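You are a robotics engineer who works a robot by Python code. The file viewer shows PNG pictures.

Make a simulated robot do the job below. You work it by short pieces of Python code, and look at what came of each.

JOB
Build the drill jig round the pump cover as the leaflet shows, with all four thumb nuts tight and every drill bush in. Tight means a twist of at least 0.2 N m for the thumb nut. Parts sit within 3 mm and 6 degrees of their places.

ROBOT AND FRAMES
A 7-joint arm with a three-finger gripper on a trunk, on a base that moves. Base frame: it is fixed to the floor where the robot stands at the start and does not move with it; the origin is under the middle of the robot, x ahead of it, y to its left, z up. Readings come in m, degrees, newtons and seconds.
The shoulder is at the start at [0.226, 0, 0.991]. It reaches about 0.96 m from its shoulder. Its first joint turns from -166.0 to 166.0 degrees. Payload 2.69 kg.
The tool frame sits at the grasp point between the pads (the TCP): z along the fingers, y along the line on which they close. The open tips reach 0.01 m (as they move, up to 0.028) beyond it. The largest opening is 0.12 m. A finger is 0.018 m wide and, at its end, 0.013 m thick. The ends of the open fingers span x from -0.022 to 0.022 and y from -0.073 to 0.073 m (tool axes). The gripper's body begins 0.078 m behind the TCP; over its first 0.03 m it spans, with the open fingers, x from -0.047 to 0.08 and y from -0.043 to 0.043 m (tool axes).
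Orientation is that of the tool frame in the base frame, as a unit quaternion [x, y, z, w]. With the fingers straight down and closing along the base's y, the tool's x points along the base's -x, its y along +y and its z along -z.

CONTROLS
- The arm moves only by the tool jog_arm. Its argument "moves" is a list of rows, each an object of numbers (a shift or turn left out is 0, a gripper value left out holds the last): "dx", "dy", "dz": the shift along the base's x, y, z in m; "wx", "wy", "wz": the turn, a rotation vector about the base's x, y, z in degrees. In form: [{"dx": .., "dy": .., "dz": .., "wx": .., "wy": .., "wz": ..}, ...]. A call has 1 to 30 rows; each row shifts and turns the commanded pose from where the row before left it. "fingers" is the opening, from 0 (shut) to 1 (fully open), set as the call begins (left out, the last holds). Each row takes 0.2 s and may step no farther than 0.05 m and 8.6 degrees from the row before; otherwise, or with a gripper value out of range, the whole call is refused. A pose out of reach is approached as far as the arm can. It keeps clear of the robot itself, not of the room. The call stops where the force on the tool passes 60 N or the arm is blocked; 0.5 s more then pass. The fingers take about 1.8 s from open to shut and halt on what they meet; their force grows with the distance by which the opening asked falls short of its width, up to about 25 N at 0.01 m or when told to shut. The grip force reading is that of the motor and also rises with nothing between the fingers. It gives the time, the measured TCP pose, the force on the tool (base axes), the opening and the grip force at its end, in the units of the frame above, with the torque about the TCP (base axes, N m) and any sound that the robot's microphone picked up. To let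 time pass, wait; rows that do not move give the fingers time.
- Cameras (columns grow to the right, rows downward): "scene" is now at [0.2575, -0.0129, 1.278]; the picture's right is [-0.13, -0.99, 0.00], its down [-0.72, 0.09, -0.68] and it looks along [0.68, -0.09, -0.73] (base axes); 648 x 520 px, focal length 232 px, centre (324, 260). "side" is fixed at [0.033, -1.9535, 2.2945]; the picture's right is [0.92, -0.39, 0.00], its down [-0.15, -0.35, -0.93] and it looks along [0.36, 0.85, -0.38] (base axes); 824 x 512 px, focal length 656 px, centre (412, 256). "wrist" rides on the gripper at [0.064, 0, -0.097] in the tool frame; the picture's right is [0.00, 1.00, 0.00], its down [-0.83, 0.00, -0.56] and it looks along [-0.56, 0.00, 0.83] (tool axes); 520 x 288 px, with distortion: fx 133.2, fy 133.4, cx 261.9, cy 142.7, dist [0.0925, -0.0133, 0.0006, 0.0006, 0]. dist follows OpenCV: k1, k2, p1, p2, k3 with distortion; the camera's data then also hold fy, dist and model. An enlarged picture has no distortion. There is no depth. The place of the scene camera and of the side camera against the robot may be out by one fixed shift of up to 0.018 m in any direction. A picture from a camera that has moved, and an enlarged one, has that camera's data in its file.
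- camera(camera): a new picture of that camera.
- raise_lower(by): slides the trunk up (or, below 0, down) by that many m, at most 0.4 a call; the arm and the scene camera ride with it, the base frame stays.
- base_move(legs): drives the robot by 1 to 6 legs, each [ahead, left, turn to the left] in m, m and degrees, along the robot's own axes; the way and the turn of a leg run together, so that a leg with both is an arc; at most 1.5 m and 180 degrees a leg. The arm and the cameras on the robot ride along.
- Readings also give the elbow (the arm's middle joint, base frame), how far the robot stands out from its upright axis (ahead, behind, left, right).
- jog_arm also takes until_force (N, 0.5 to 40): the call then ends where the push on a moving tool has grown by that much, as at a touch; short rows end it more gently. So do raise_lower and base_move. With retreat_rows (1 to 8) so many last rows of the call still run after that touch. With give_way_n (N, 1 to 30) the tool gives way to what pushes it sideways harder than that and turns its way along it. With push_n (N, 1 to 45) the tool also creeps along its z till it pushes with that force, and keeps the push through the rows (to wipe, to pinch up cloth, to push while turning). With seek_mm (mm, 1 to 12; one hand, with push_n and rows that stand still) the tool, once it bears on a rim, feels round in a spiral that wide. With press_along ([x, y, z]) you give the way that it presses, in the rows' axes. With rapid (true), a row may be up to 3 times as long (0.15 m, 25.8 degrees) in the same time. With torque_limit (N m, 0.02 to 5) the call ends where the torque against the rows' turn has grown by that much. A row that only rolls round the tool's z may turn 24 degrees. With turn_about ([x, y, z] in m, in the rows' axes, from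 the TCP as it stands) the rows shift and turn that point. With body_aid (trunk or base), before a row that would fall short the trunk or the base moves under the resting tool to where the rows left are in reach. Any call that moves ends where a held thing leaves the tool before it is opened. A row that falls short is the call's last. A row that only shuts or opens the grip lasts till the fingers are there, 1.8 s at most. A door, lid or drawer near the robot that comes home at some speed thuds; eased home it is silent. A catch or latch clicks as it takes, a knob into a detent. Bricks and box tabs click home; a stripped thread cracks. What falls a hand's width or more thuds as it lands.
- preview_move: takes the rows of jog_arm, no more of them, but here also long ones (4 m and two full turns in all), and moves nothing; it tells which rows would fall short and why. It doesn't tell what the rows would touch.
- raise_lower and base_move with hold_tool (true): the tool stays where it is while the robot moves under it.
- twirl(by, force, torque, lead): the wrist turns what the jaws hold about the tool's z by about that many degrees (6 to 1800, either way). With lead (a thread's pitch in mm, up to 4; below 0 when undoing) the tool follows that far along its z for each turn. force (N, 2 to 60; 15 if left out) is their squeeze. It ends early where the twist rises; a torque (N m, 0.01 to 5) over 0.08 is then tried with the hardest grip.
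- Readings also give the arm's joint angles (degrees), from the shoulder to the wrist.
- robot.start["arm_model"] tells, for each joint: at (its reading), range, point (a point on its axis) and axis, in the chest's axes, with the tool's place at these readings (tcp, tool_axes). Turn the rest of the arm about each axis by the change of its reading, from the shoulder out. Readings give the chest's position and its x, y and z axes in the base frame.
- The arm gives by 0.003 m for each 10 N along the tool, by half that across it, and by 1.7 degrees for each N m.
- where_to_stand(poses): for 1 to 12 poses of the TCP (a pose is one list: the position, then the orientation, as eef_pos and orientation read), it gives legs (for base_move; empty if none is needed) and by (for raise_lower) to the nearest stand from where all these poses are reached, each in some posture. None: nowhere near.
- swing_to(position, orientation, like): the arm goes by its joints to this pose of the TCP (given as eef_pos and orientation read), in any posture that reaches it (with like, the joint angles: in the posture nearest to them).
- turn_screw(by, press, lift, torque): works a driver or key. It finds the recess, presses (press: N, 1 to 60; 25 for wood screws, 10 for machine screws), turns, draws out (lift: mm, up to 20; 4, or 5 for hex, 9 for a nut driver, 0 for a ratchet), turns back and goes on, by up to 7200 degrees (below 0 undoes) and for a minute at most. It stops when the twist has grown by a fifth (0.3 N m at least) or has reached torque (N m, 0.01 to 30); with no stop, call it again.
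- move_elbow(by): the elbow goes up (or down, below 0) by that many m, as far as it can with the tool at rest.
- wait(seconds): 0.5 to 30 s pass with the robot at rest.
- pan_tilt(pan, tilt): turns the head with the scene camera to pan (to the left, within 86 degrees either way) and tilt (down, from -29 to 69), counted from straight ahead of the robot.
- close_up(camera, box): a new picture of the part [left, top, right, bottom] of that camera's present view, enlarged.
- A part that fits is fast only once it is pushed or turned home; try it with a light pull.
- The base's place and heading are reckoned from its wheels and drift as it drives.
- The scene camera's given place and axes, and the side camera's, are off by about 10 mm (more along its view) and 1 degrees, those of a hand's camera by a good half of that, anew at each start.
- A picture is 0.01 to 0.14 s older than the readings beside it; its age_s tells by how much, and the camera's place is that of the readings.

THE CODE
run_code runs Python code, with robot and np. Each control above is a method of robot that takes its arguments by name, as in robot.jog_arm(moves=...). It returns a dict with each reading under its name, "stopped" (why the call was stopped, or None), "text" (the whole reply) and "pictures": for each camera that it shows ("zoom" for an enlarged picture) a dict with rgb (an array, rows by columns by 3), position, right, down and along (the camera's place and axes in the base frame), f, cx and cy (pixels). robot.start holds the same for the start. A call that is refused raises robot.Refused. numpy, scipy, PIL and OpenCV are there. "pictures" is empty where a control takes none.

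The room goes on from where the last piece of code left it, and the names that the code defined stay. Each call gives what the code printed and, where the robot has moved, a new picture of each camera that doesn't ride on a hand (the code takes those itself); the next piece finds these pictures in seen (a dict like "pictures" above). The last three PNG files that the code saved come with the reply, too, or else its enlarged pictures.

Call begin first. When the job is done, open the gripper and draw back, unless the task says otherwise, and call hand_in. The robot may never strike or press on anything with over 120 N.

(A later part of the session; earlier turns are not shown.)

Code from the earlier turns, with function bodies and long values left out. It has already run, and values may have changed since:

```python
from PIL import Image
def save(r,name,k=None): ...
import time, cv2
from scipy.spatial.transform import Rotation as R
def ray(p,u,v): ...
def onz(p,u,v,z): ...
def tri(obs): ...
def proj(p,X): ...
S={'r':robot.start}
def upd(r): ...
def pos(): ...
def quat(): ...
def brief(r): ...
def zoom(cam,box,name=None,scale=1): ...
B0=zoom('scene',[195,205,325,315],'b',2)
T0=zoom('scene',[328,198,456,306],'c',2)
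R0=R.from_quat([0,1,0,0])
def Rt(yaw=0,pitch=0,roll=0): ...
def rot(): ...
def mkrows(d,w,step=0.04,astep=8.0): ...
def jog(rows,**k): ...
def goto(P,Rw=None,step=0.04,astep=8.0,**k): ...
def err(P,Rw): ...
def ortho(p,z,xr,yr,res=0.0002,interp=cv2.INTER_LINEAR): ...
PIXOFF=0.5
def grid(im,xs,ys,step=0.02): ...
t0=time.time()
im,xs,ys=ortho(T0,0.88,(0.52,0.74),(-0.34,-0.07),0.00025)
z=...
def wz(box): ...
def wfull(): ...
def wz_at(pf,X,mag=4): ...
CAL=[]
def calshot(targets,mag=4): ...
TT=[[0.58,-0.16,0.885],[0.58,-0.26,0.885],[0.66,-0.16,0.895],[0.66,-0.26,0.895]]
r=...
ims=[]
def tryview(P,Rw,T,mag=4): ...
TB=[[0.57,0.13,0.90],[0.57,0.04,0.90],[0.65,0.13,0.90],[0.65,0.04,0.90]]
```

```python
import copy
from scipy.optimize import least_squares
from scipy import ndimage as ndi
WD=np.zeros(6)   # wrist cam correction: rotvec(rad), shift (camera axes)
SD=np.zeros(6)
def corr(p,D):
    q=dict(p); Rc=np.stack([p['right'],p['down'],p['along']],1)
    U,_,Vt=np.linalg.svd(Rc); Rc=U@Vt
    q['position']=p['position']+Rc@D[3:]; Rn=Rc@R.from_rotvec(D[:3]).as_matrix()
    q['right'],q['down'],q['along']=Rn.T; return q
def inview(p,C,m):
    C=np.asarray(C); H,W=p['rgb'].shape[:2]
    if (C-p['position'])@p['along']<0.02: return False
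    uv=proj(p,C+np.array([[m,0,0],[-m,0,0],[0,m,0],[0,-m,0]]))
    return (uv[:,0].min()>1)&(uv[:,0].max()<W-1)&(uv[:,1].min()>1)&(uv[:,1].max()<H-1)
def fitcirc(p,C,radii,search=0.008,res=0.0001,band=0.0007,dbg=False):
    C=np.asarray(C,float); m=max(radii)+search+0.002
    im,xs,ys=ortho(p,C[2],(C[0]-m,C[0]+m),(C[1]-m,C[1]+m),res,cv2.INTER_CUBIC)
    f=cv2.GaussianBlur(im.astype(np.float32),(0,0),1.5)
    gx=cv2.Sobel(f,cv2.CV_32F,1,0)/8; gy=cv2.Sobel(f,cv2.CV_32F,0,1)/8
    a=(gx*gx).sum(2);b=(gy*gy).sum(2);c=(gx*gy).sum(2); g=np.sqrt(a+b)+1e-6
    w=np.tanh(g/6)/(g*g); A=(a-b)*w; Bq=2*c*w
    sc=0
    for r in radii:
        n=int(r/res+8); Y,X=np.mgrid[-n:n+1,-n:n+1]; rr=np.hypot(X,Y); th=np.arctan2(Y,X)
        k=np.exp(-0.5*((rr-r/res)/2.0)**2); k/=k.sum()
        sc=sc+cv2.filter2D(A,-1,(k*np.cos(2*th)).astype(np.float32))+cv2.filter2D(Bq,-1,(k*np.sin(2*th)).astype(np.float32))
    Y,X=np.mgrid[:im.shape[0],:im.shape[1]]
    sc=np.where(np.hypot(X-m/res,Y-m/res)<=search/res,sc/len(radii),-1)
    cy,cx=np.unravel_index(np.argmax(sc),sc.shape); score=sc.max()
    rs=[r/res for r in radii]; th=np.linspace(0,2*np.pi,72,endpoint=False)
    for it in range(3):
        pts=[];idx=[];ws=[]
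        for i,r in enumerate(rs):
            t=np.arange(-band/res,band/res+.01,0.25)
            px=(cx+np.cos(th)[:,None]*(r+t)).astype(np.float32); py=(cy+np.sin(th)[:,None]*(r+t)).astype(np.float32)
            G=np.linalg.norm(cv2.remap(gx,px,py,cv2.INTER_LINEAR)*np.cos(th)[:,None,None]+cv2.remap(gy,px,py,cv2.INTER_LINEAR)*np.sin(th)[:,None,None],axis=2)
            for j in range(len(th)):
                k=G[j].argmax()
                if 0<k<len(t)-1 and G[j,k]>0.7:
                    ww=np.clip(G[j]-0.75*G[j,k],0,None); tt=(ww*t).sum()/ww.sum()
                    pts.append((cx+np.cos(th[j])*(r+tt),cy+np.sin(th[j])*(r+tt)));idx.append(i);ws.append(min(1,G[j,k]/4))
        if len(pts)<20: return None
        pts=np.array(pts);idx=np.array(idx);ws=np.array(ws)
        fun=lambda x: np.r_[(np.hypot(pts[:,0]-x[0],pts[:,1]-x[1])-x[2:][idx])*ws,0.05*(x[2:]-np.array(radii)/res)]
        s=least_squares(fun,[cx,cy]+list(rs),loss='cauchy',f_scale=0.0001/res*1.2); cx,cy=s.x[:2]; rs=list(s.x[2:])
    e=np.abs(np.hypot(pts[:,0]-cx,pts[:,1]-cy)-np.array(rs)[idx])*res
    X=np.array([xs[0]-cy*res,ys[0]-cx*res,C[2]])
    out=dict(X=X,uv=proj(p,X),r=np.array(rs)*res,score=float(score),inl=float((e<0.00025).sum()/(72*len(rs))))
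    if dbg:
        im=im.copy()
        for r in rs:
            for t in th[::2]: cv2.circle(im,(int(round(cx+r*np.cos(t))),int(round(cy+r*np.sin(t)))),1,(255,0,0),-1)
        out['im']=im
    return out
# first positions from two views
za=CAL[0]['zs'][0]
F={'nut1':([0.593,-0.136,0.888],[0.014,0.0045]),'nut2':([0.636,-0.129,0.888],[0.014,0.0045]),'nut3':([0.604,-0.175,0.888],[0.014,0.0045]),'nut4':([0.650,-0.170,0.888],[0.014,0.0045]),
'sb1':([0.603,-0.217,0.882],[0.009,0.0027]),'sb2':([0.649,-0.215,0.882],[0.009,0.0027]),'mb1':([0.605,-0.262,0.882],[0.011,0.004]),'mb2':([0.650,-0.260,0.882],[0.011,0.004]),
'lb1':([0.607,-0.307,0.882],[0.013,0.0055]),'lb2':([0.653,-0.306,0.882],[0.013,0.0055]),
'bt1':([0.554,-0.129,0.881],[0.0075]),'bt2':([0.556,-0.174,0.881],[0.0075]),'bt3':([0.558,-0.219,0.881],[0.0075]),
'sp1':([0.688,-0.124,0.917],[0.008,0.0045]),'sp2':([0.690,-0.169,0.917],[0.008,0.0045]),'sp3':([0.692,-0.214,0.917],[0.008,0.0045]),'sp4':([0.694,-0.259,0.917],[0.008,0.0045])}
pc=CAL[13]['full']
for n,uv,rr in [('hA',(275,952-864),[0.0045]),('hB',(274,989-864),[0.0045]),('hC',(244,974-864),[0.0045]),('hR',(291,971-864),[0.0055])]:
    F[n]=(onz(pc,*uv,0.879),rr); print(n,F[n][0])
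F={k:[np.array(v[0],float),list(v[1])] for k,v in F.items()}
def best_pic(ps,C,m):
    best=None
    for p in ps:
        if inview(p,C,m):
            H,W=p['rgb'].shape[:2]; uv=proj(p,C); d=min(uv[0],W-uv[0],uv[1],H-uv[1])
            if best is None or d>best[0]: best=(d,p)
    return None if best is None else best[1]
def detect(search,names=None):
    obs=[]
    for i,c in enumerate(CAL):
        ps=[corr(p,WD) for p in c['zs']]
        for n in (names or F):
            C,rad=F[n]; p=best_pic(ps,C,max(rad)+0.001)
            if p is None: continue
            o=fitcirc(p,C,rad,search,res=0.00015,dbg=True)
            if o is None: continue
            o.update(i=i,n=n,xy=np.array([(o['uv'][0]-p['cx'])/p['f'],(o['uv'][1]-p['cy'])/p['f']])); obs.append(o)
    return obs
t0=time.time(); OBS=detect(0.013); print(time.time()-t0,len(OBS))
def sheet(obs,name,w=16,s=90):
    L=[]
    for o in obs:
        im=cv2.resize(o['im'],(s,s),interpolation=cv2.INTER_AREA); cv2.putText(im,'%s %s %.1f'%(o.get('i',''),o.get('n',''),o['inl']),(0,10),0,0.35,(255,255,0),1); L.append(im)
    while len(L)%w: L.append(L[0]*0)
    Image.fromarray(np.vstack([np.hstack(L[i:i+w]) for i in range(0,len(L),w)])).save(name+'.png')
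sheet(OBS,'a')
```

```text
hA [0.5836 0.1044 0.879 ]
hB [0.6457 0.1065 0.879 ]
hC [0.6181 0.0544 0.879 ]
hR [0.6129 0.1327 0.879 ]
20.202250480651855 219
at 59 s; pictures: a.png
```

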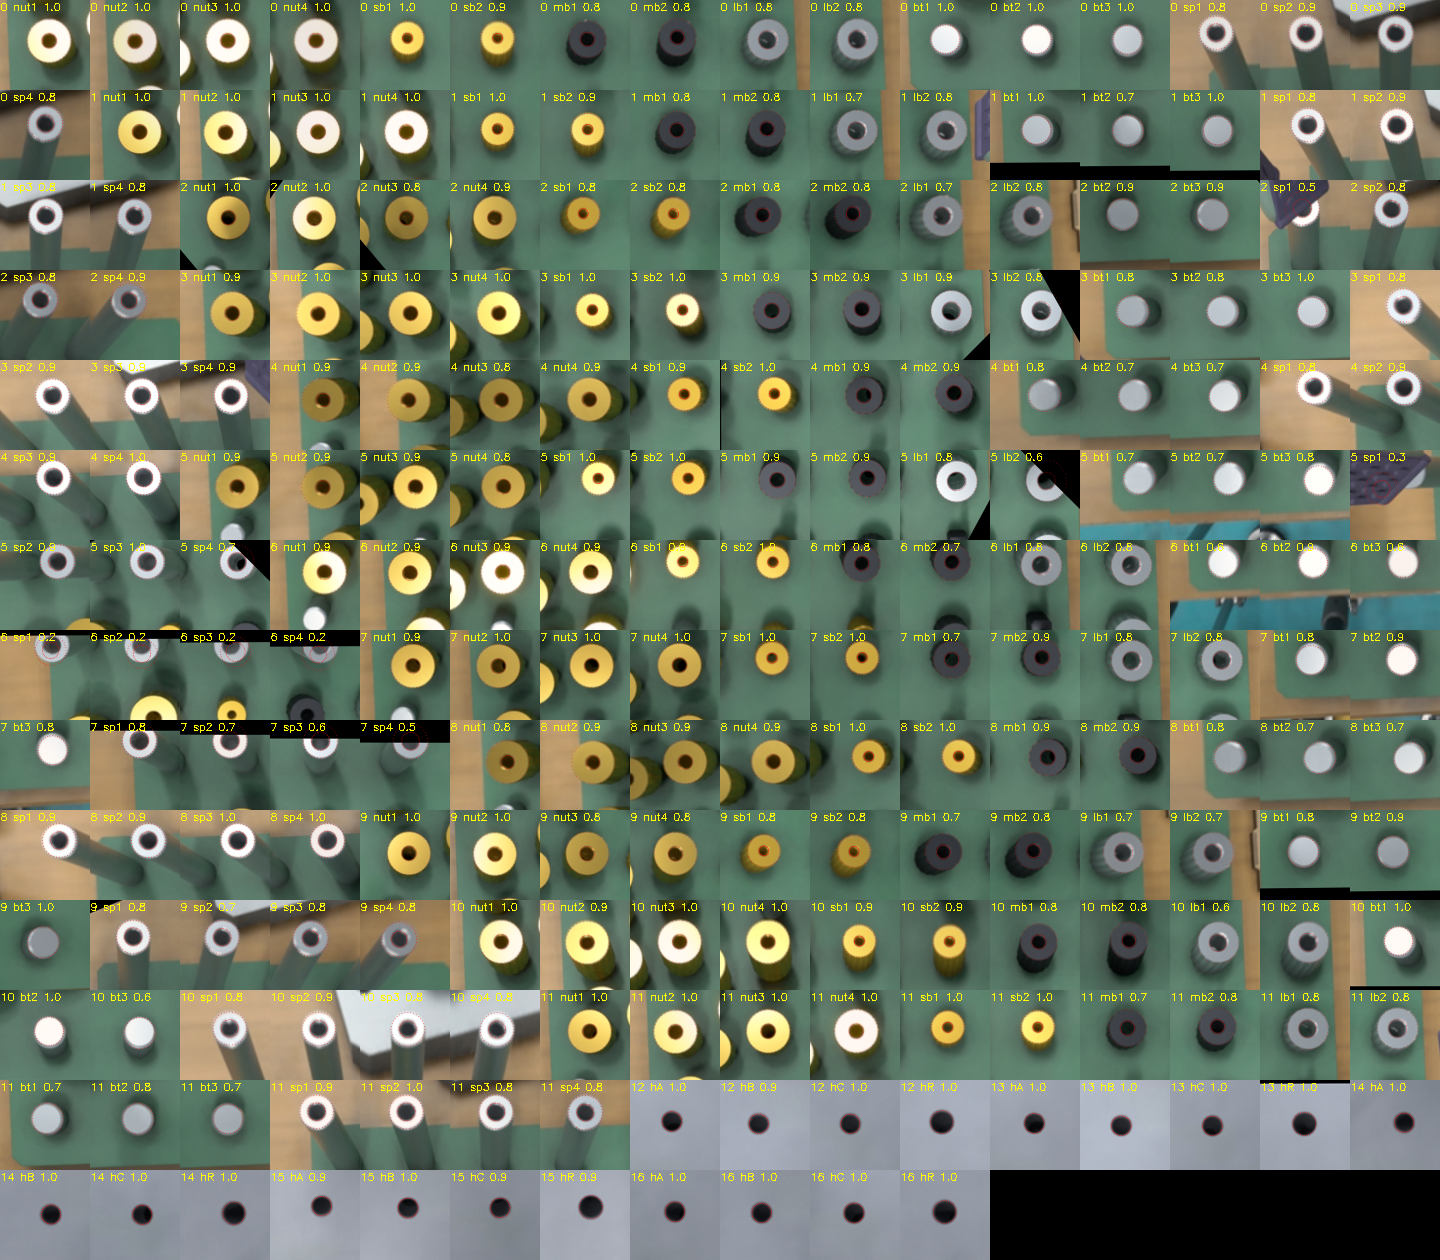

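```python
def ba(obs,sp=0.0003,sr=0.1,fixed=None,verbose=True,usef=False):
    names=sorted({o['n'] for o in obs}); N=len(CAL)
    Rc=[];Pc=[]
    for c in CAL:
        p=corr(c['full'],np.zeros(6)); Rc.append(np.stack([p['right'],p['down'],p['along']],1)); Pc.append(p['position'])
    Rc=np.array(Rc);Pc=np.array(Pc); Tc=np.array([c['full']['tcp'] for c in CAL])
    ii=np.array([o['i'] for o in obs]); nn=np.array([names.index(o['n']) for o in obs]); xy=np.array([o['xy'] for o in obs])
    def unpack(x): return x[:6],x[6:9],x[9:9+3*len(names)].reshape(-1,3),x[9+3*len(names):].reshape(-1,6)
    def res(x):
        D,fs,X,E=unpack(x)
        Re=R.from_rotvec(E[:,:3]).as_matrix()
        P=Pc+Rc@D[3:]; P=Tc+np.einsum('nij,nj->ni',Re,P-Tc)+E[:,3:]
        Rn=Re@Rc@R.from_rotvec(D[:3]).as_matrix()
        v=np.einsum('nji,nj->ni',Rn[ii],X[nn]-P[ii])
        return (v[:,:2]/v[:,2:]*(1+fs[0])+fs[1:]-xy)*v[:,2:]
    def fun(x):
        D,fs,X,E=unpack(x); e=res(x).ravel()/0.0001
        e=np.sign(e)*np.sqrt(4*np.log1p(e*e/4))
        return np.r_[e,(E[:,:3]/np.radians(sr)).ravel(),(E[:,3:]/sp).ravel(),D[:3]/0.02,D[3:]/0.01,fs/(0.01 if usef else 1e-6)]
    x0=np.r_[WD,0,0,0,np.array([F[n][0] for n in names]).ravel(),np.zeros(6*N)]
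    s0=least_squares(lambda x: np.r_[res(x).ravel()/0.001,fun(x)[2*len(obs):]],x0,x_scale=0.001)
    s=least_squares(fun,s0.x,x_scale=0.001)
    D,fs,X,E=unpack(s.x); e=res(s.x)
    cov=np.linalg.inv(s.jac.T@s.jac); sd=np.sqrt(np.diag(cov))
    if verbose:
        print('cost',s.cost,'D',np.degrees(D[:3]),D[3:]*1000,'sd',np.degrees(sd[:3]),sd[3:6]*1000,'fs',fs,'med err mm',np.median(np.linalg.norm(e,axis=1))*1000)
        print('pose err rms',np.degrees(E[:,:3].std(0)),E[:,3:].std(0)*1000)
    return D,dict(zip(names,X)),E,e
good=[o for o in OBS if o['inl']>0.65]
D,X,E,e=ba(good)
WD=D.copy()
for n in X: F[n][0]=X[n]
OBS=detect(0.003); good=[o for o in OBS if o['inl']>0.65]
D,X,E,e=ba(good,usef=True)
D,X,E,e=ba(good)
WD=D.copy()
for n in X:
    F[n][0]=X[n]; print(n,X[n],np.median([o['r'] for o in good if o['n']==n],0)*2000)
print(np.c_[np.degrees(E[:,:3]),E[:,3:]*1000].round(2))
```

```text
cost 166.01942230661922 D [-0.3261 -0.0108  0.1194] [-1.681   0.1519  2.3751] sd [0.0457 0.0995 0.1512] [0.3268 0.3658 1.2279] fs [ 0.  0. -0.] med err mm 0.05243711531621011
pose err rms [0.0861 0.0889 0.0545] [0.3795 0.4512 0.4161]
cost 144.0308196652028 D [-0.3718  0.0306  0.0607] [-1.7248  0.0073  1.9791] sd [0.1061 0.1048 0.1554] [0.365  0.3767 1.2617] fs [0.0002 0.0004 0.0003] med err mm 0.04222774520779354
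pose err rms [0.0873 0.0824 0.0452] [0.3979 0.4635 0.3789]
cost 144.13215946833293 D [-0.3586  0.0224  0.0551] [-1.7705 -0.0057  2.012 ] sd [0.0456 0.1033 0.1532] [0.3432 0.3682 1.2226] fs [-0.  0.  0.] med err mm 0.04141719697004468
pose err rms [0.0876 0.083  0.0445] [0.3966 0.463  0.3806]
bt1 [ 0.5595 -0.1304  0.8778] [14.6467]
bt2 [ 0.5614 -0.1761  0.878 ] [14.6898]
bt3 [ 0.5633 -0.2218  0.8781] [14.5737]
hA [0.5868 0.1032 0.8804] [8.3897]
hB [0.6476 0.1066 0.8803] [8.3796]
hC [0.6201 0.0543 0.8801] [8.3732]
hR [0.6157 0.1312 0.8805] [10.3596]
lb1 [ 0.6137 -0.3112  0.878 ] [25.702  11.3952]
lb2 [ 0.6606 -0.3103  0.878 ] [25.6914 11.4126]
mb1 [ 0.6118 -0.2655  0.8779] [21.4854  8.3417]
mb2 [ 0.6586 -0.2636  0.8778] [21.4767  8.2184]
nut1 [ 0.5976 -0.1405  0.8871] [27.7195  9.3791]
nut2 [ 0.6404 -0.1308  0.8872] [27.7082  9.3959]
nut3 [ 0.6086 -0.1785  0.8872] [27.7613  9.4048]
nut4 [ 0.6548 -0.1723  0.8872] [27.7737  9.3292]
sb1 [ 0.61   -0.2199  0.878 ] [17.5925  5.452 ]
sb2 [ 0.6567 -0.218   0.878 ] [17.6261  5.4594]
sp1 [ 0.6997 -0.1247  0.9126] [17.523   9.1953]
sp2 [ 0.7015 -0.1704  0.9125] [17.7128  9.211 ]
sp3 [ 0.7034 -0.216   0.9125] [17.7175  9.3049]
sp4 [ 0.7054 -0.2617  0.9123] [17.7551  9.3039]
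[[ 0.    0.06  0.03 -0.31 -0.04 -0.48]
 [-0.06 -0.02  0.03  0.25  0.19  0.33]
 [ 0.09  0.06  0.06 -0.35  0.3   0.73]
 [-0.08 -0.06 -0.01  0.38 -0.37  0.18]
 [-0.12  0.09  0.05 -0.13 -1.12 -0.66]
 [ 0.02 -0.01 -0.03 -0.21  0.36 -0.15]
 [-0.06  0.13 -0.08 -0.85 -0.16  0.36]
 [-0.1  -0.05 -0.05  0.17 -0.52 -0.25]
 [ 0.11 -0.07 -0.04  0.78  0.41 -0.21]
 [ 0.   -0.15  0.08  0.56 -0.05  0.24]
 [ 0.05  0.09  0.06 -0.25  0.85 -0.41]
 [ 0.01 -0.02 -0.03 -0.05  0.17  0.33]
 [-0.14  0.02 -0.02 -0.09 -0.46 -0.06]
 [ 0.03 -0.1   0.05  0.28  0.14  0.46]
 [ 0.19 -0.02 -0.01  0.11  0.66  0.24]
 [ 0.01 -0.06 -0.03  0.24  0.02 -0.16]
 [-0.13  0.16 -0.03 -0.54 -0.36 -0.49]]
at 59 s; pictures: none, as the robot has not moved
```

```python
C0=CAL[0]['full']
# camera in tool frame (nominal as given), averaged
def camR(p): 
    M=np.stack([p['right'],p['down'],p['along']],1); U,_,Vt=np.linalg.svd(M); return U@Vt
Rtc=R.from_matrix(np.array([R.from_quat(c['full']['q']).as_matrix().T@camR(c['full']) for c in CAL])).mean().as_matrix()
ptc=np.mean([(camR(c['full'])@Rtc.T).T@(c['full']['position']-c['full']['tcp']) for c in CAL],0)
print(Rtc,ptc,np.std([(camR(c['full'])@Rtc.T).T@(c['full']['position']-c['full']['tcp']) for c in CAL],0))
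RTC=Rtc@R.from_rotvec(WD[:3]).as_matrix(); PTC=ptc+Rtc@WD[3:]
def readpose(p):
    Rw=camR(p)@Rtc.T; return p['position']-Rw@ptc,Rw
def setpose(p,T,Rw):
    q=dict(p); q['position']=T+Rw@PTC; q['right'],q['down'],q['along']=(Rw@RTC).T; return q
def pnp(T0,Rw0,obs,sp=0.0007,sr=0.1):
    Xw=np.array([F[o['n']][0] for o in obs]); xy=np.array([o['xy'] for o in obs])
    def res(x):
        Rw=R.from_rotvec(x[:3]).as_matrix()@Rw0; v=(Xw-(T0+x[3:]+Rw@PTC))@(Rw@RTC)
        return (v[:,:2]/v[:,2:]-xy)*v[:,2:]
    def fun(x):
        e=res(x).ravel()/0.00007; e=np.sign(e)*np.sqrt(4*np.log1p(e*e/4))
        return np.r_[e,x[:3]/np.radians(sr),x[3:]/sp]
    s=least_squares(lambda x:np.r_[res(x).ravel()/0.0003,x[:3]/np.radians(sr),x[3:]/sp],np.zeros(6),x_scale=0.001)
    s=least_squares(fun,s.x,x_scale=0.001)
    return T0+s.x[3:],R.from_rotvec(s.x[:3]).as_matrix()@Rw0,np.linalg.norm(res(s.x),axis=1)
V={}
def locate(names,boxes=([175,40,349,136],[175,110,349,206]),search=0.0025,minl=0.6,verbose=True,pics=None):
    ps=pics or [wz(b) for b in boxes]; T0,Rw0=readpose(ps[0]); qs=[setpose(p,T0,Rw0) for p in ps]; obs=[]
    for n in names:
        C,rad=F[n]; p=best_pic(qs,C,max(rad)+0.001)
        if p is None: continue
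        o=fitcirc(p,C,rad,search,res=0.00012,dbg=True)
        if o is None or o['inl']<minl: continue
        o.update(n=n,xy=np.array([(o['uv'][0]-p['cx'])/p['f'],(o['uv'][1]-p['cy'])/p['f']])); obs.append(o)
    if obs: T,Rw,e=pnp(T0,Rw0,obs)
    else: T,Rw,e=T0,Rw0,np.zeros(0)
    V.update(T=T,R=Rw,obs=obs,ps=[setpose(p,T,Rw) for p in ps],raw=ps,T0=T0,R0=Rw0)
    if verbose: print('vis',T*1000,'vis-read',((T-T0)*1000).round(2),'ang',(R.from_matrix(Rw)*R0.inv()).as_rotvec(degrees=True).round(2),{o['n']:round(x*1000,2) for o,x in zip(obs,e)})
    return T,Rw
for n in F: F[n][1]=list(np.median([o['r'] for o in good if o['n']==n],0))
HB=['hA','hB','hC','hR']
r=goto([0.617,0.085,1.01],Rt(0))
r=jog([{'dx':0}],fingers=0.4)
r=goto([0.617,0.085,0.95],Rt(0)); brief(r)
locate(HB)
Image.fromarray(np.vstack([p['rgb'] for p in V['ps']])).save('a.png')
c=np.zeros(3); T00=V['T'].copy()
for d in ([1,0,0],[1,0,0],[-1,0,0],[-1,0,0],[0,1,0],[0,1,0],[0,-1,0],[0,-1,0],[0,0,-5],[0.5,0,0],[0,0.5,0],[0,0,5]):
    d=np.array(d)/1000; c+=d; jog([dict(dx=d[0],dy=d[1],dz=d[2]),dict(dx=0),dict(dx=0)]); locate(HB,verbose=False)
    print(c*1000,'vis err',((V['T']-T00-c)*1000).round(2),'read err',((V['T0']-T00-c)*1000).round(2),len(V['obs']))
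```

```text
[[ 0.0047 -0.8313 -0.5558]
 [ 1.      0.0037  0.003 ]
 [-0.0005 -0.5558  0.8313]] [ 0.0635 -0.0007 -0.0974] [0.0014 0.0007 0.0007]
t 62.7 pos [0.6175, 0.0861, 0.9484] q [0.001, 1.0, 0.0, 0.002] F [0.5, -0.1, 0.1] M [0.0, 0.02, 0.01] gap 0.0483 grip 0.1 stopped None
vis [618.7543  85.9152 947.5614] vis-read [ 1.55 -0.15 -0.82] ang [-0.07 -0.25 -0.11] {'hA': np.float64(0.06), 'hB': np.float64(0.04), 'hC': np.float64(0.01)}
[1. 0. 0.] vis err [-0.08 -0.    0.15] read err [-0.34  0.08  0.92] 3
[2. 0. 0.] vis err [-0.16 -1.29 -0.04] read err [-0.19 -1.46  0.75] 3
[1. 0. 0.] vis err [-0.23 -1.98  1.16] read err [-0.7  -2.59  1.98] 3
[0. 0. 0.] vis err [-0.22 -1.93  1.09] read err [-1.57 -2.91  1.84] 3
[0. 1. 0.] vis err [-0.2  -2.92  1.04] read err [-1.57 -3.91  1.83] 3
[0. 2. 0.] vis err [-1.14 -2.76 -0.07] read err [-1.12 -3.42  0.73] 3
[0. 1. 0.] vis err [-1.26 -2.81  0.03] read err [-2.14 -3.46  0.76] 3
[0. 0. 0.] vis err [-1.4  -2.8   0.02] read err [-1.08 -2.55  1.3 ] 3
[ 0.  0. -5.] vis err [-1.32 -2.38  0.5 ] read err [-2.22 -1.54  1.44] 3
[ 0.5  0.  -5. ] vis err [-1.77 -2.44  0.54] read err [-2.63 -1.51  1.43] 3
[ 0.5  0.5 -5. ] vis err [-1.76 -2.92  0.52] read err [-2.63 -1.91  1.43] 3
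[0.5 0.5 0. ] vis err [-1.82 -2.7   0.84] read err [-2.01 -1.97  0.44] 3
at 71 s; pictures: scene, side, a.png
```

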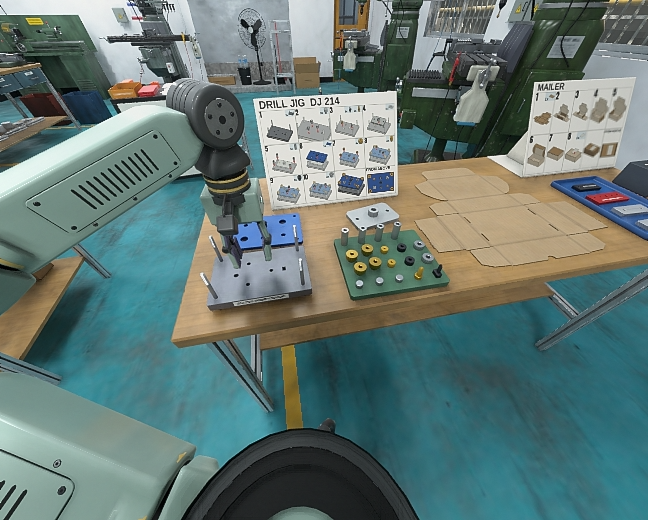

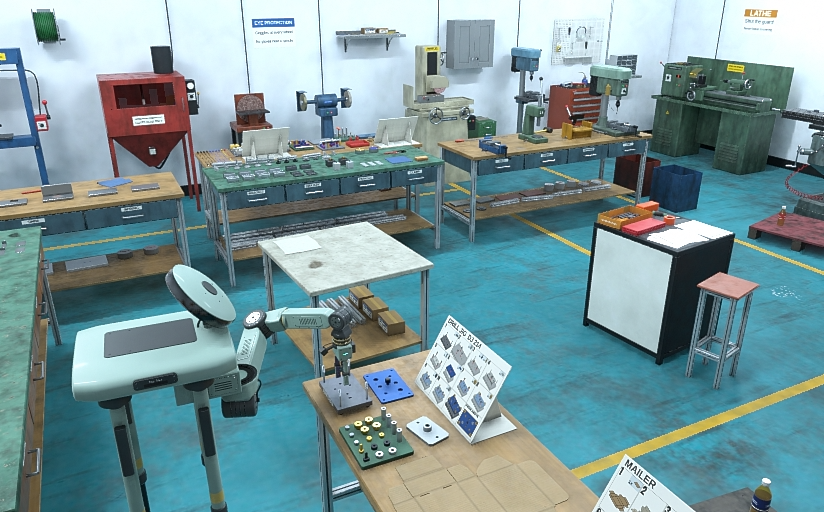

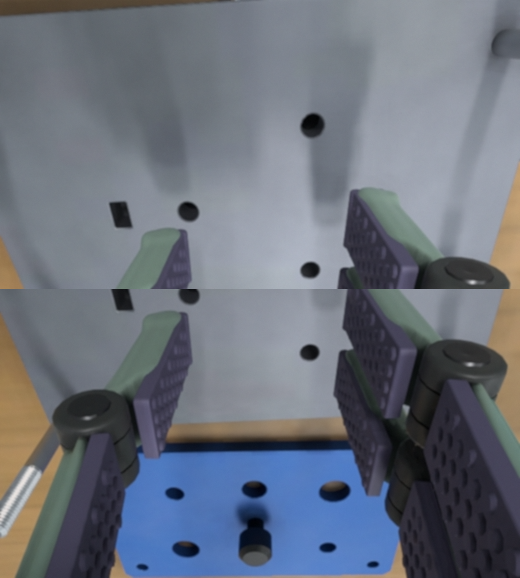

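```python
print(np.array([(camR(c['full'])@Rtc.T).T@(c['full']['position']-c['full']['tcp']) for c in CAL])*1000)
Z=dict(dx=0)
def row(d,w=None):
    r=dict(dx=d[0],dy=d[1],dz=d[2])
    if w is not None: r.update(wx=w[0],wy=w[1],wz=w[2])
    return r
c=np.zeros(3); T00=None
for d in ([0,0,0],[0,0,0],[0,0,0],[1,0,0],[0,1,0],[-.5,0,0],[0,-.5,0],[0,-1,0],[-1,0,0]):
    d=np.array(d)/1000; c+=d; l=np.array([0.005,0.005,0]); up=np.array([0,0,0.015])
    jog([row(up+l+d),Z,row(-l),Z,row(-up/3),row(-up/3),row(-up/3),Z,Z]); locate(HB,verbose=False,boxes=([175,40,349,136],))
    if T00 is None: T00=V['T'].copy()
    print(c*1000,'vis err',((V['T']-T00-c)*1000).round(2),'read err',((V['T0']-T00-c)*1000).round(2),'tcp err',((pos()-T00-c)*1000).round(2),len(V['obs']),S['r']['joint angles'])
```

```text
[[ 62.8504  -0.4127 -98.3682]
 [ 62.8633   0.0565 -96.8848]
 [ 62.7449   0.1267 -96.5625]
 [ 63.0462  -0.3846 -97.2117]
 [ 61.7756  -1.8237 -98.4407]
 [ 65.3727  -1.0535 -98.5249]
 [ 67.3475  -0.1489 -97.6612]
 [ 64.3568  -0.4763 -97.1379]
 [ 64.5637  -0.0134 -97.1265]
 [ 63.2923  -1.8911 -96.7979]
 [ 62.5181  -1.9495 -97.5472]
 [ 63.4588  -0.5839 -97.0522]
 [ 62.8524  -0.594  -96.9046]
 [ 62.3341  -0.7003 -96.272 ]
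 [ 64.6406  -1.2354 -96.9767]
 [ 63.5978  -0.1996 -97.7668]
 [ 61.7903  -1.1984 -98.4045]]
[0. 0. 0.] vis err [0. 0. 0.] read err [-0.4   0.56  1.8 ] tcp err [-2.73  1.04  2.04] 3 [-73.0, 104.1, 67.9, 115.6, 67.3, 102.8, 132.1]
[0. 0. 0.] vis err [ 0.13 -0.88  0.01] read err [ 0.21 -0.83  1.5 ] tcp err [-1.23 -1.36  1.44] 3 [-73.2, 104.6, 68.3, 115.7, 67.1, 102.1, 132.3]
[0. 0. 0.] vis err [ 1.25 -1.17  0.26] read err [ 0.97 -0.41  0.95] tcp err [ 0.67 -0.86  1.34] 3 [-73.0, 104.5, 68.2, 115.5, 67.2, 102.3, 132.2]
[1. 0. 0.] vis err [ 0.22 -1.35 -0.29] read err [-0.03 -0.62  0.45] tcp err [-0.53 -1.66  1.44] 3 [-72.9, 104.3, 68.2, 115.6, 67.3, 102.4, 132.1]
[1. 1. 0.] vis err [ 0.84 -1.16 -0.1 ] read err [ 0.15 -2.5   1.37] tcp err [-0.33 -1.66  1.84] 3 [-72.9, 104.1, 68.1, 115.4, 67.5, 102.6, 132.3]
[0.5 1.  0. ] vis err [ 1.78  0.06 -0.39] read err [-0.16 -0.75  0.6 ] tcp err [1.67 0.04 1.04] 3 [-73.1, 104.5, 68.6, 115.3, 67.4, 102.1, 132.7]
[0.5 0.5 0. ] vis err [ 0.6  -0.2  -0.08] read err [ 1.11 -0.56  0.87] tcp err [-1.43  0.04  2.24] 3 [-73.1, 104.4, 68.3, 115.5, 67.3, 102.3, 132.4]
[ 0.5 -0.5  0. ] vis err [1.36 0.49 0.79] read err [0.41 1.6  1.44] tcp err [0.07 1.14 1.34] 3 [-73.0, 104.3, 68.2, 115.4, 67.4, 102.5, 132.4]
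[-0.5 -0.5  0. ] vis err [ 0.16 -0.29 -0.46] read err [-1.37 -0.66  0.65] tcp err [-1.83  0.24  0.84] 3 [-73.1, 104.1, 68.0, 115.9, 67.4, 102.5, 132.0]
at 88 s; pictures: scene, side, 251_zoom.png, 253_zoom.png, 255_zoom.png
```

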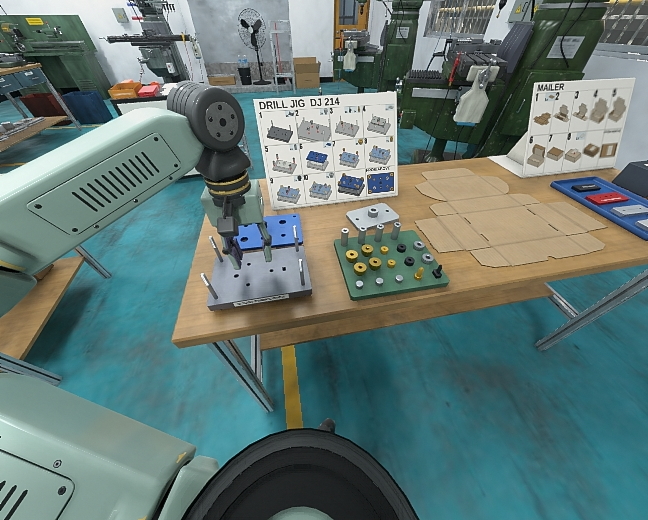

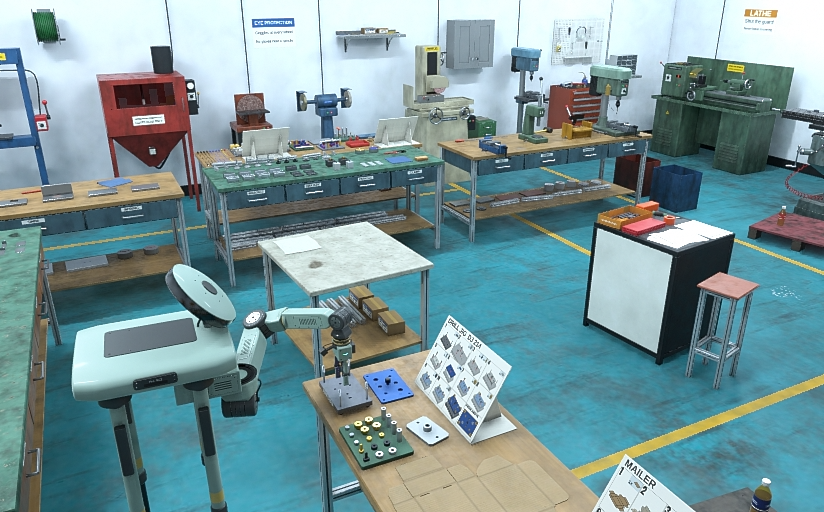

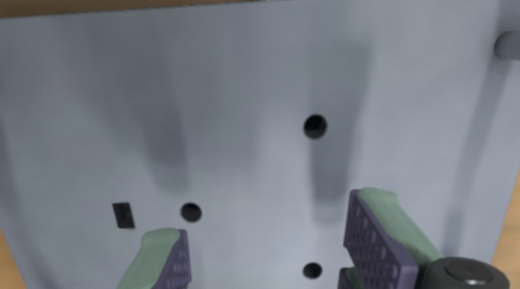

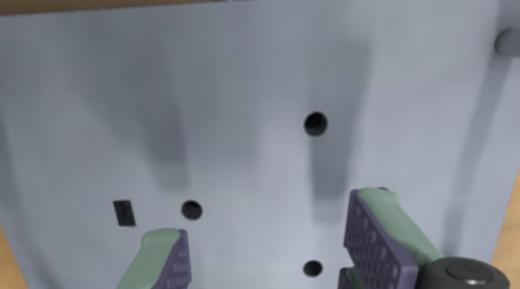

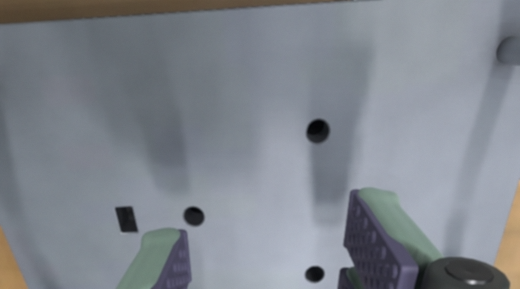

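```python
BX=([175,40,349,136],)
def servo(target,names,tol=0.0004,tolz=0.001,n=8,Rw=None,boxes=BX,verbose=True,tolang=0.3):
    # target: TCP position (array) or function(R)->TCP position
    for i in range(n+1):
        T,Rm=locate(names,boxes=boxes,verbose=False)
        tg=target(Rm) if callable(target) else np.asarray(target)
        e=tg-T; w=np.zeros(3) if Rw is None else (Rw*R.from_matrix(Rm).inv()).as_rotvec(degrees=True)
        if verbose: print('  e',(e*1000).round(2),'w',w.round(2),len(V['obs']))
        if len(V['obs'])==0: print('no features'); return None
        if np.hypot(*e[:2])<tol and abs(e[2])<tolz and np.abs(w).max()<tolang or i==n: return e
        if abs(e[2])<tolz*0.6: e[2]=0
        if np.abs(w).max()<tolang: w=w*0
        jog(mkrows(e*(0.8 if np.linalg.norm(e)<0.003 else 1),w,0.01,3)+[Z])
jog([Z],fingers=0.17)
servo([0.617,0.085,0.925],HB,Rw=Rt(0))
for k in range(2):
    r=jog([row([0,0,-0.005])],until_force=3); locate(HB,BX); brief(r)
r=jog([row([0,0,-0.002])]*6,until_force=3); brief(r); print(r['text']); locate(HB,BX)
r=upd(robot.wait(seconds=1)); brief(r)
zs=zoom('scene',[215,235,300,303],'a',1.5)
```

```text
e [  0.42   1.31 -22.53] w [0.11 0.31 0.18] 3
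  e [-0.12 -0.59  0.86] w [ 0.06 -0.32 -0.38] 3
  e [ 0.01  0.26 -0.37] w [-0.38  0.31  0.15] 3
  e [ 0.   -0.02 -0.48] w [0.07 0.34 0.16] 3
  e [-0.19 -0.07 -0.48] w [ 0.11 -0.25  0.16] 3
vis [617.221   84.3011 920.4539] vis-read [ 1.06  1.73 -0.68] ang [0.05 0.25 0.15] {'hA': np.float64(0.06), 'hC': np.float64(0.09), 'hR': np.float64(0.02)}
t 92.4 pos [0.6157, 0.0845, 0.9215] q [-0.002, 1.0, -0.001, -0.003] F [-0.4, -0.3, -0.1] M [0.01, 0.03, 0.0] gap 0.0204 grip 0.0 stopped None
vis [617.1835  84.6333 914.7253] vis-read [-0.02  0.09 -1.67] ang [-0.05  0.29  0.33] {'hA': np.float64(0.08), 'hC': np.float64(0.05), 'hR': np.float64(0.03)}
t 93.1 pos [0.6165, 0.0851, 0.9158] q [-0.003, 1.0, -0.001, -0.003] F [0.1, 0.4, -0.2] M [-0.02, 0.01, 0.0] gap 0.0204 grip 0.1 stopped None
stopped: stopped in row 6: the force on the tool changed by as much as was asked; the commanded pose now lies on the row's line, as far along as the tool got
t 94.9 pos [0.615, 0.0845, 0.9079] q [-0.003, 1.0, 0.0, -0.003] F [-0.2, 0.1, 0.9] M [0.0, 0.03, 0.0] gap 0.0204 grip 0.1 stopped stopped in row 6: the force on the tool changed by as much as was asked; the commanded pose now lies on the row's line, as far along as the tool got
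t: 94.9
eef_pos: [0.615, 0.0845, 0.9079]
orientation: [-0.003, 1.0, 0.0, -0.003]
force: [-0.2, 0.1, 0.9]
moment: [0.0, 0.03, 0.0]
finger_gap: 0.0204
grip_force: 0.1
joint angles: [-73.6, 101.6, 72.6, 118.7, 71.1, 99.5, 131.2]
elbow: [0.3588, 0.3246, 1.073]
joints allow a turn about the tool's z of: [40.0, -100.0]
trunk travel left (down, up): [-0.569, 0.044]
robot x, y, heading: [0.0014, 0.0038, -0.4]
stands out: [0.668, 0.306, 0.397, 0.306]
chest position: [0.1266, 0.0011, 0.991]
chest axes: [[1.0, 0.0, 0.0], [0.0, 1.0, 0.0], [0.0, 0.0, 1.0]]
head pan, tilt: [-7.3, 46.9]
stopped in row 6: the force on the tool changed by as much as was asked; the commanded pose now lies on the row's line, as far along as the tool got
vis [617.1353  84.4737 906.2863] vis-read [ 0.37 -0.21 -1.45] ang [-0.01  0.26  0.33] {'hA': np.float64(0.18), 'hC': np.float64(0.03), 'hR': np.float64(0.05)}
t 95.9 pos [0.615, 0.0844, 0.9079] q [-0.003, 1.0, 0.0, -0.003] F [0.1, 0.3, 0.8] M [-0.03, 0.03, 0.01] gap 0.0204 grip 0.0 stopped None
at 96 s; pictures: scene, side, a.png
```

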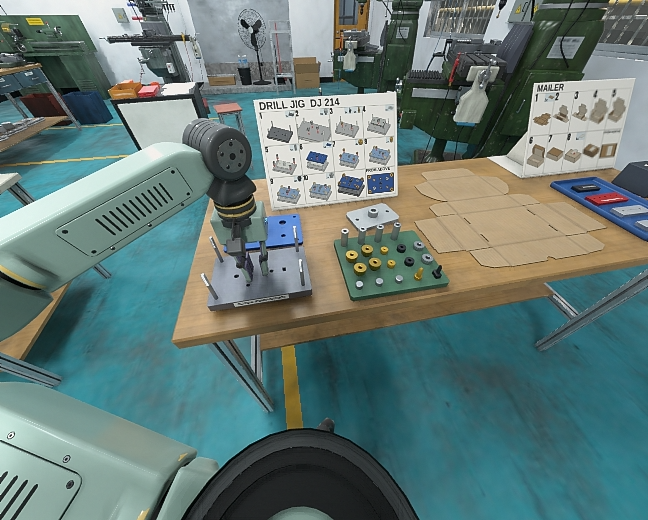

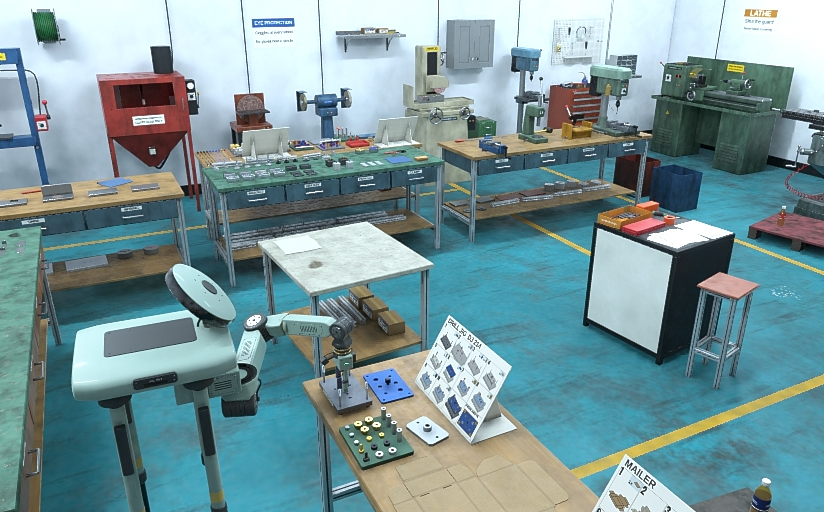

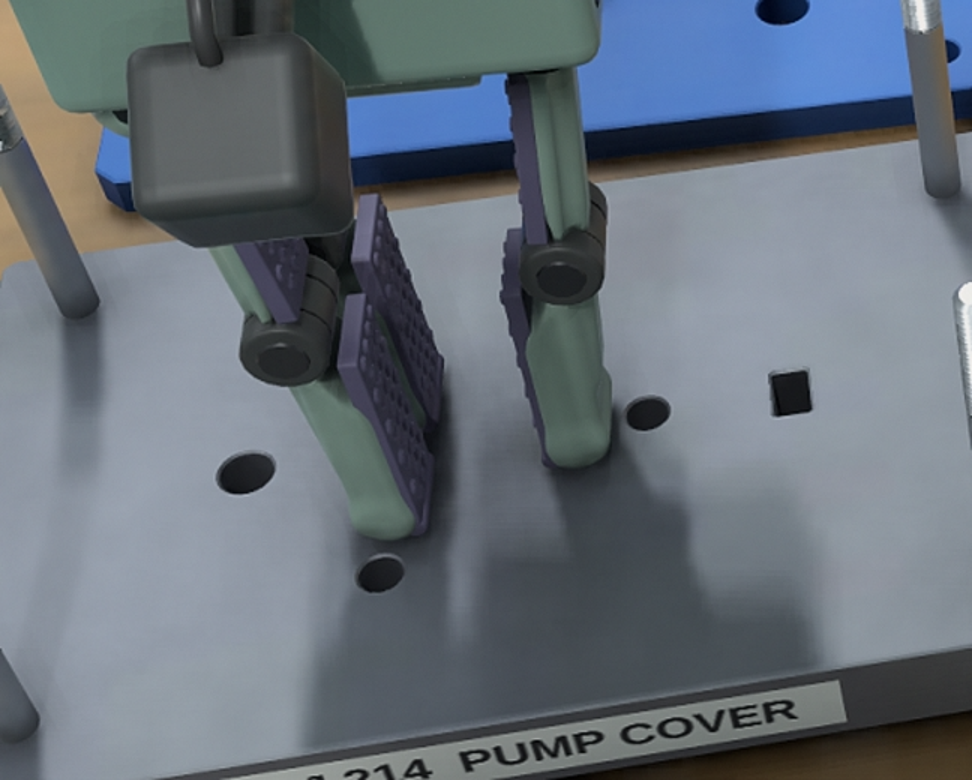

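```python
TIP=0.026
r=jog([row([0,0,0.02])]*5); 
r=goto([0.58,-0.15,1.0],Rt(0))
# refine CAL poses
def calpics(i):
    c=CAL[i]; out=[]
    for p in c['zs']+[c['full']]:
        T0,Rw0=readpose(c['full']); ob=[o for o in good if o['i']==i]
        T,Rw,e=pnp(T0,Rw0,ob,0.0005,0.1); out.append(setpose(p,T,Rw))
    return out
CP={i:calpics(i) for i in range(len(CAL))}
# scene camera
def scene_fit(pics,names,search,D0,verbose=True,minl=0.6):
    obs=[]
    for p0 in pics:
        p=corr(p0,D0)
        for n in names:
            C,rad=F[n]
            if not inview(p,C,max(rad)+0.002): continue
            o=fitcirc(p,C,rad,search,res=0.00015,dbg=True)
            if o and o['inl']>minl: o.update(n=n,p0=p0); obs.append(o)
    def res(D): return np.array([(proj(corr(o['p0'],D),F[o['n']][0])-o['uv'])/o['p0']['f']*0.55 for o in obs])
    s=least_squares(lambda D:np.r_[res(D).ravel()/0.0002,D[:3]/0.03,D[3:]/0.02],D0,loss='soft_l1',x_scale=0.001)
    if verbose: print(np.degrees(s.x[:3]),s.x[3:]*1000,{o['n']:round(float(e)*1000,2) for o,e in zip(obs,np.linalg.norm(res(s.x),axis=1))})
    return s.x,obs
SD,ob=scene_fit([B0,T0],list(F),0.018,np.zeros(6))
SD,ob=scene_fit([B0,T0],list(F),0.003,SD)
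Bc=corr(B0,SD)
im,xs,ys=ortho(Bc,0.8803,(0.53,0.70),(-0.04,0.21),0.0002); Image.fromarray(grid(im,xs,ys,0.01)).save('a.png')
for n,a in [('stFL',(104,657)),('stBL',(181,305)),('stBR',(974,207)),('stFR',(1029,523))]:
    print(n,[onz(Bc,a[0]/2,a[1]/2,z) for z in (0.95,0.955)])
for n,a in [('stFL',(237,884)),('stBL',(289,535)),('stBR',(1003,437)),('stFR',(1056,755))]:
    print(n,onz(Bc,a[0]/2,a[1]/2,0.8803))
```

```text
[1.6493 0.6186 0.5653] [-2.6185  7.2286 12.7031] {'hA': 0.62, 'hB': 0.6, 'hC': 1.67, 'hR': 0.29, 'nut1': 0.23, 'nut2': 0.66, 'nut3': 0.13, 'nut4': 0.44, 'sb1': 0.31, 'sb2': 0.36, 'mb1': 0.55, 'mb2': 0.44, 'lb1': 0.73, 'lb2': 0.51, 'bt1': 0.26, 'bt2': 0.46, 'bt3': 0.91, 'sp1': 1.22, 'sp2': 0.86, 'sp3': 0.64, 'sp4': 0.46}
[1.6819 0.6339 0.5732] [-2.7322  7.5096 12.8296] {'hA': 0.52, 'hB': 0.49, 'hC': 1.61, 'hR': 0.24, 'nut1': 0.25, 'nut2': 0.69, 'nut3': 0.11, 'nut4': 0.5, 'sb1': 0.3, 'sb2': 0.41, 'mb1': 0.56, 'mb2': 0.18, 'lb1': 0.69, 'lb2': 0.49, 'bt1': 0.24, 'bt2': 0.51, 'bt3': 0.96, 'sp1': 1.28, 'sp2': 0.96, 'sp3': 0.67, 'sp4': 0.51}
stFL [array([0.5644, 0.1668, 0.95  ]), array([0.5596, 0.164 , 0.955 ])]
stBL [array([0.6709, 0.1732, 0.95  ]), array([0.6644, 0.1702, 0.955 ])]
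stBR [array([ 0.6822, -0.0046,  0.95  ]), array([ 0.6755, -0.0047,  0.955 ])]
stFR [array([ 0.5756, -0.0101,  0.95  ]), array([ 0.5706, -0.0101,  0.955 ])]
stFL [0.5611 0.1639 0.8803]
stBL [0.6666 0.1701 0.8803]
stBR [ 0.6772 -0.0055  0.8803]
stFR [ 0.5715 -0.0108  0.8803]
at 99 s; pictures: scene, side, a.png
```

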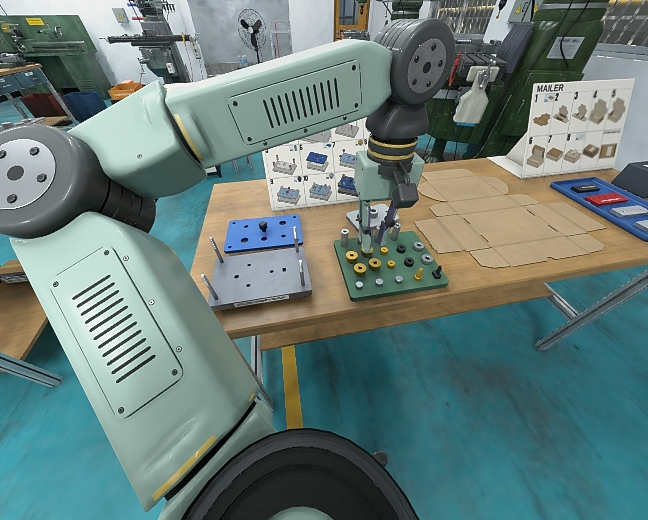

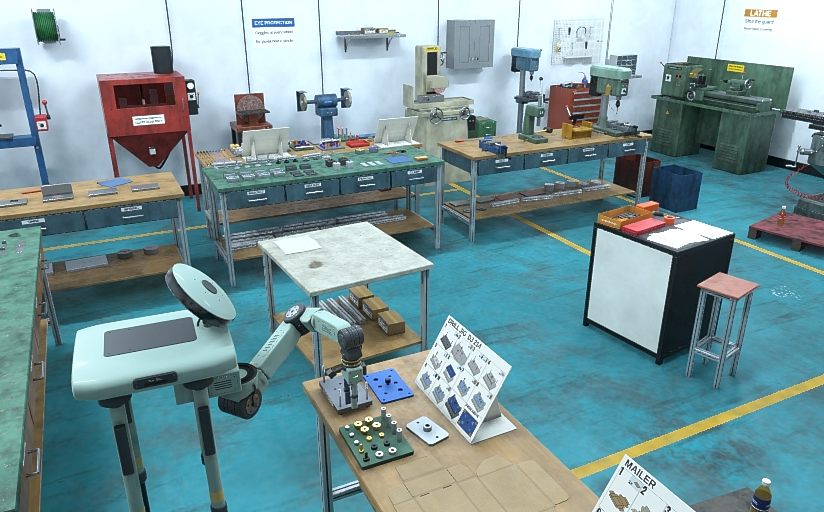

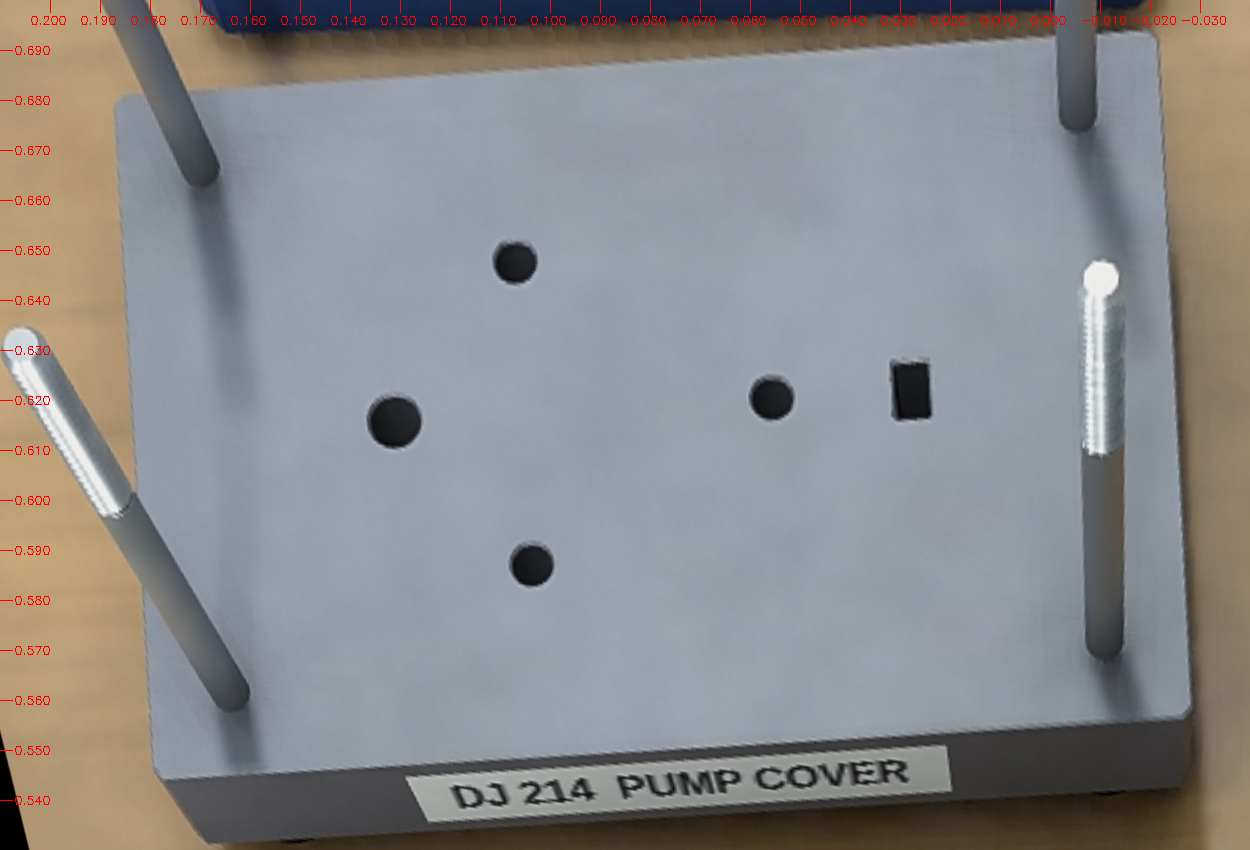

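```python
YT=2.4; YB=3.25
TRAY=[n for n in F if n[0]!='h']
BX=([175,80,349,176],)
def fing(g): return float(np.clip(g/0.12,0,1))
def show(*ims,name='a',scale=1):
    ims=[i['rgb'] if isinstance(i,dict) else i for i in ims]; W=max(i.shape[1] for i in ims)
    ims=[cv2.resize(i,(W,int(i.shape[0]*W/i.shape[1])),interpolation=cv2.INTER_CUBIC) for i in ims]
    im=np.vstack(ims); im=cv2.resize(im,None,fx=scale,fy=scale,interpolation=cv2.INTER_CUBIC); Image.fromarray(im).save(name+'.png')
def scz(X,w=60,name=None,scale=1):
    p=robot.camera(camera='scene')['pictures']['scene']; u,v=proj(corr(p,SD),X); h=w*520/648
    return zoom('scene',[u-w/2,v-h/2,u+w/2,v+h/2],name,scale)
jog([Z],fingers=fing(0.025))
C=F['bt1'][0]
goto([C[0],C[1],0.94],Rt(YT))
servo([C[0],C[1],0.918],TRAY,Rw=Rt(YT),tolang=0.6)
print([(o['n'],round(o['inl'],2)) for o in V['obs']])
show(V['ps'][0],scale=2)
zs=scz(C+[0,0,0.015],90,'b')
```

```text
e [  0.67  -2.69 -21.28] w [0.07 0.12 0.09] 3
  e [-2.27  0.68  1.41] w [-0.05 -0.01  0.11] 2
  e [-1.23  0.58  0.34] w [ 0.   -0.04  0.15] 2
  e [-0.29  0.38  0.76] w [ 0.06 -0.05  0.09] 2
  e [-0.5  -0.08  0.36] w [ 0.05 -0.06  0.07] 2
  e [-0.45 -1.09  0.09] w [-0.02 -0.07  0.15] 2
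  e [ 0.75  0.79 -0.72] w [ 0.03 -0.    0.21] 2
  e [-0.29 -0.16  0.11] w [ 0.01 -0.01  0.09] 2
[('bt1', 1.0), ('bt2', 0.94)]
at 105 s; pictures: scene, side, a.png, b.png
```

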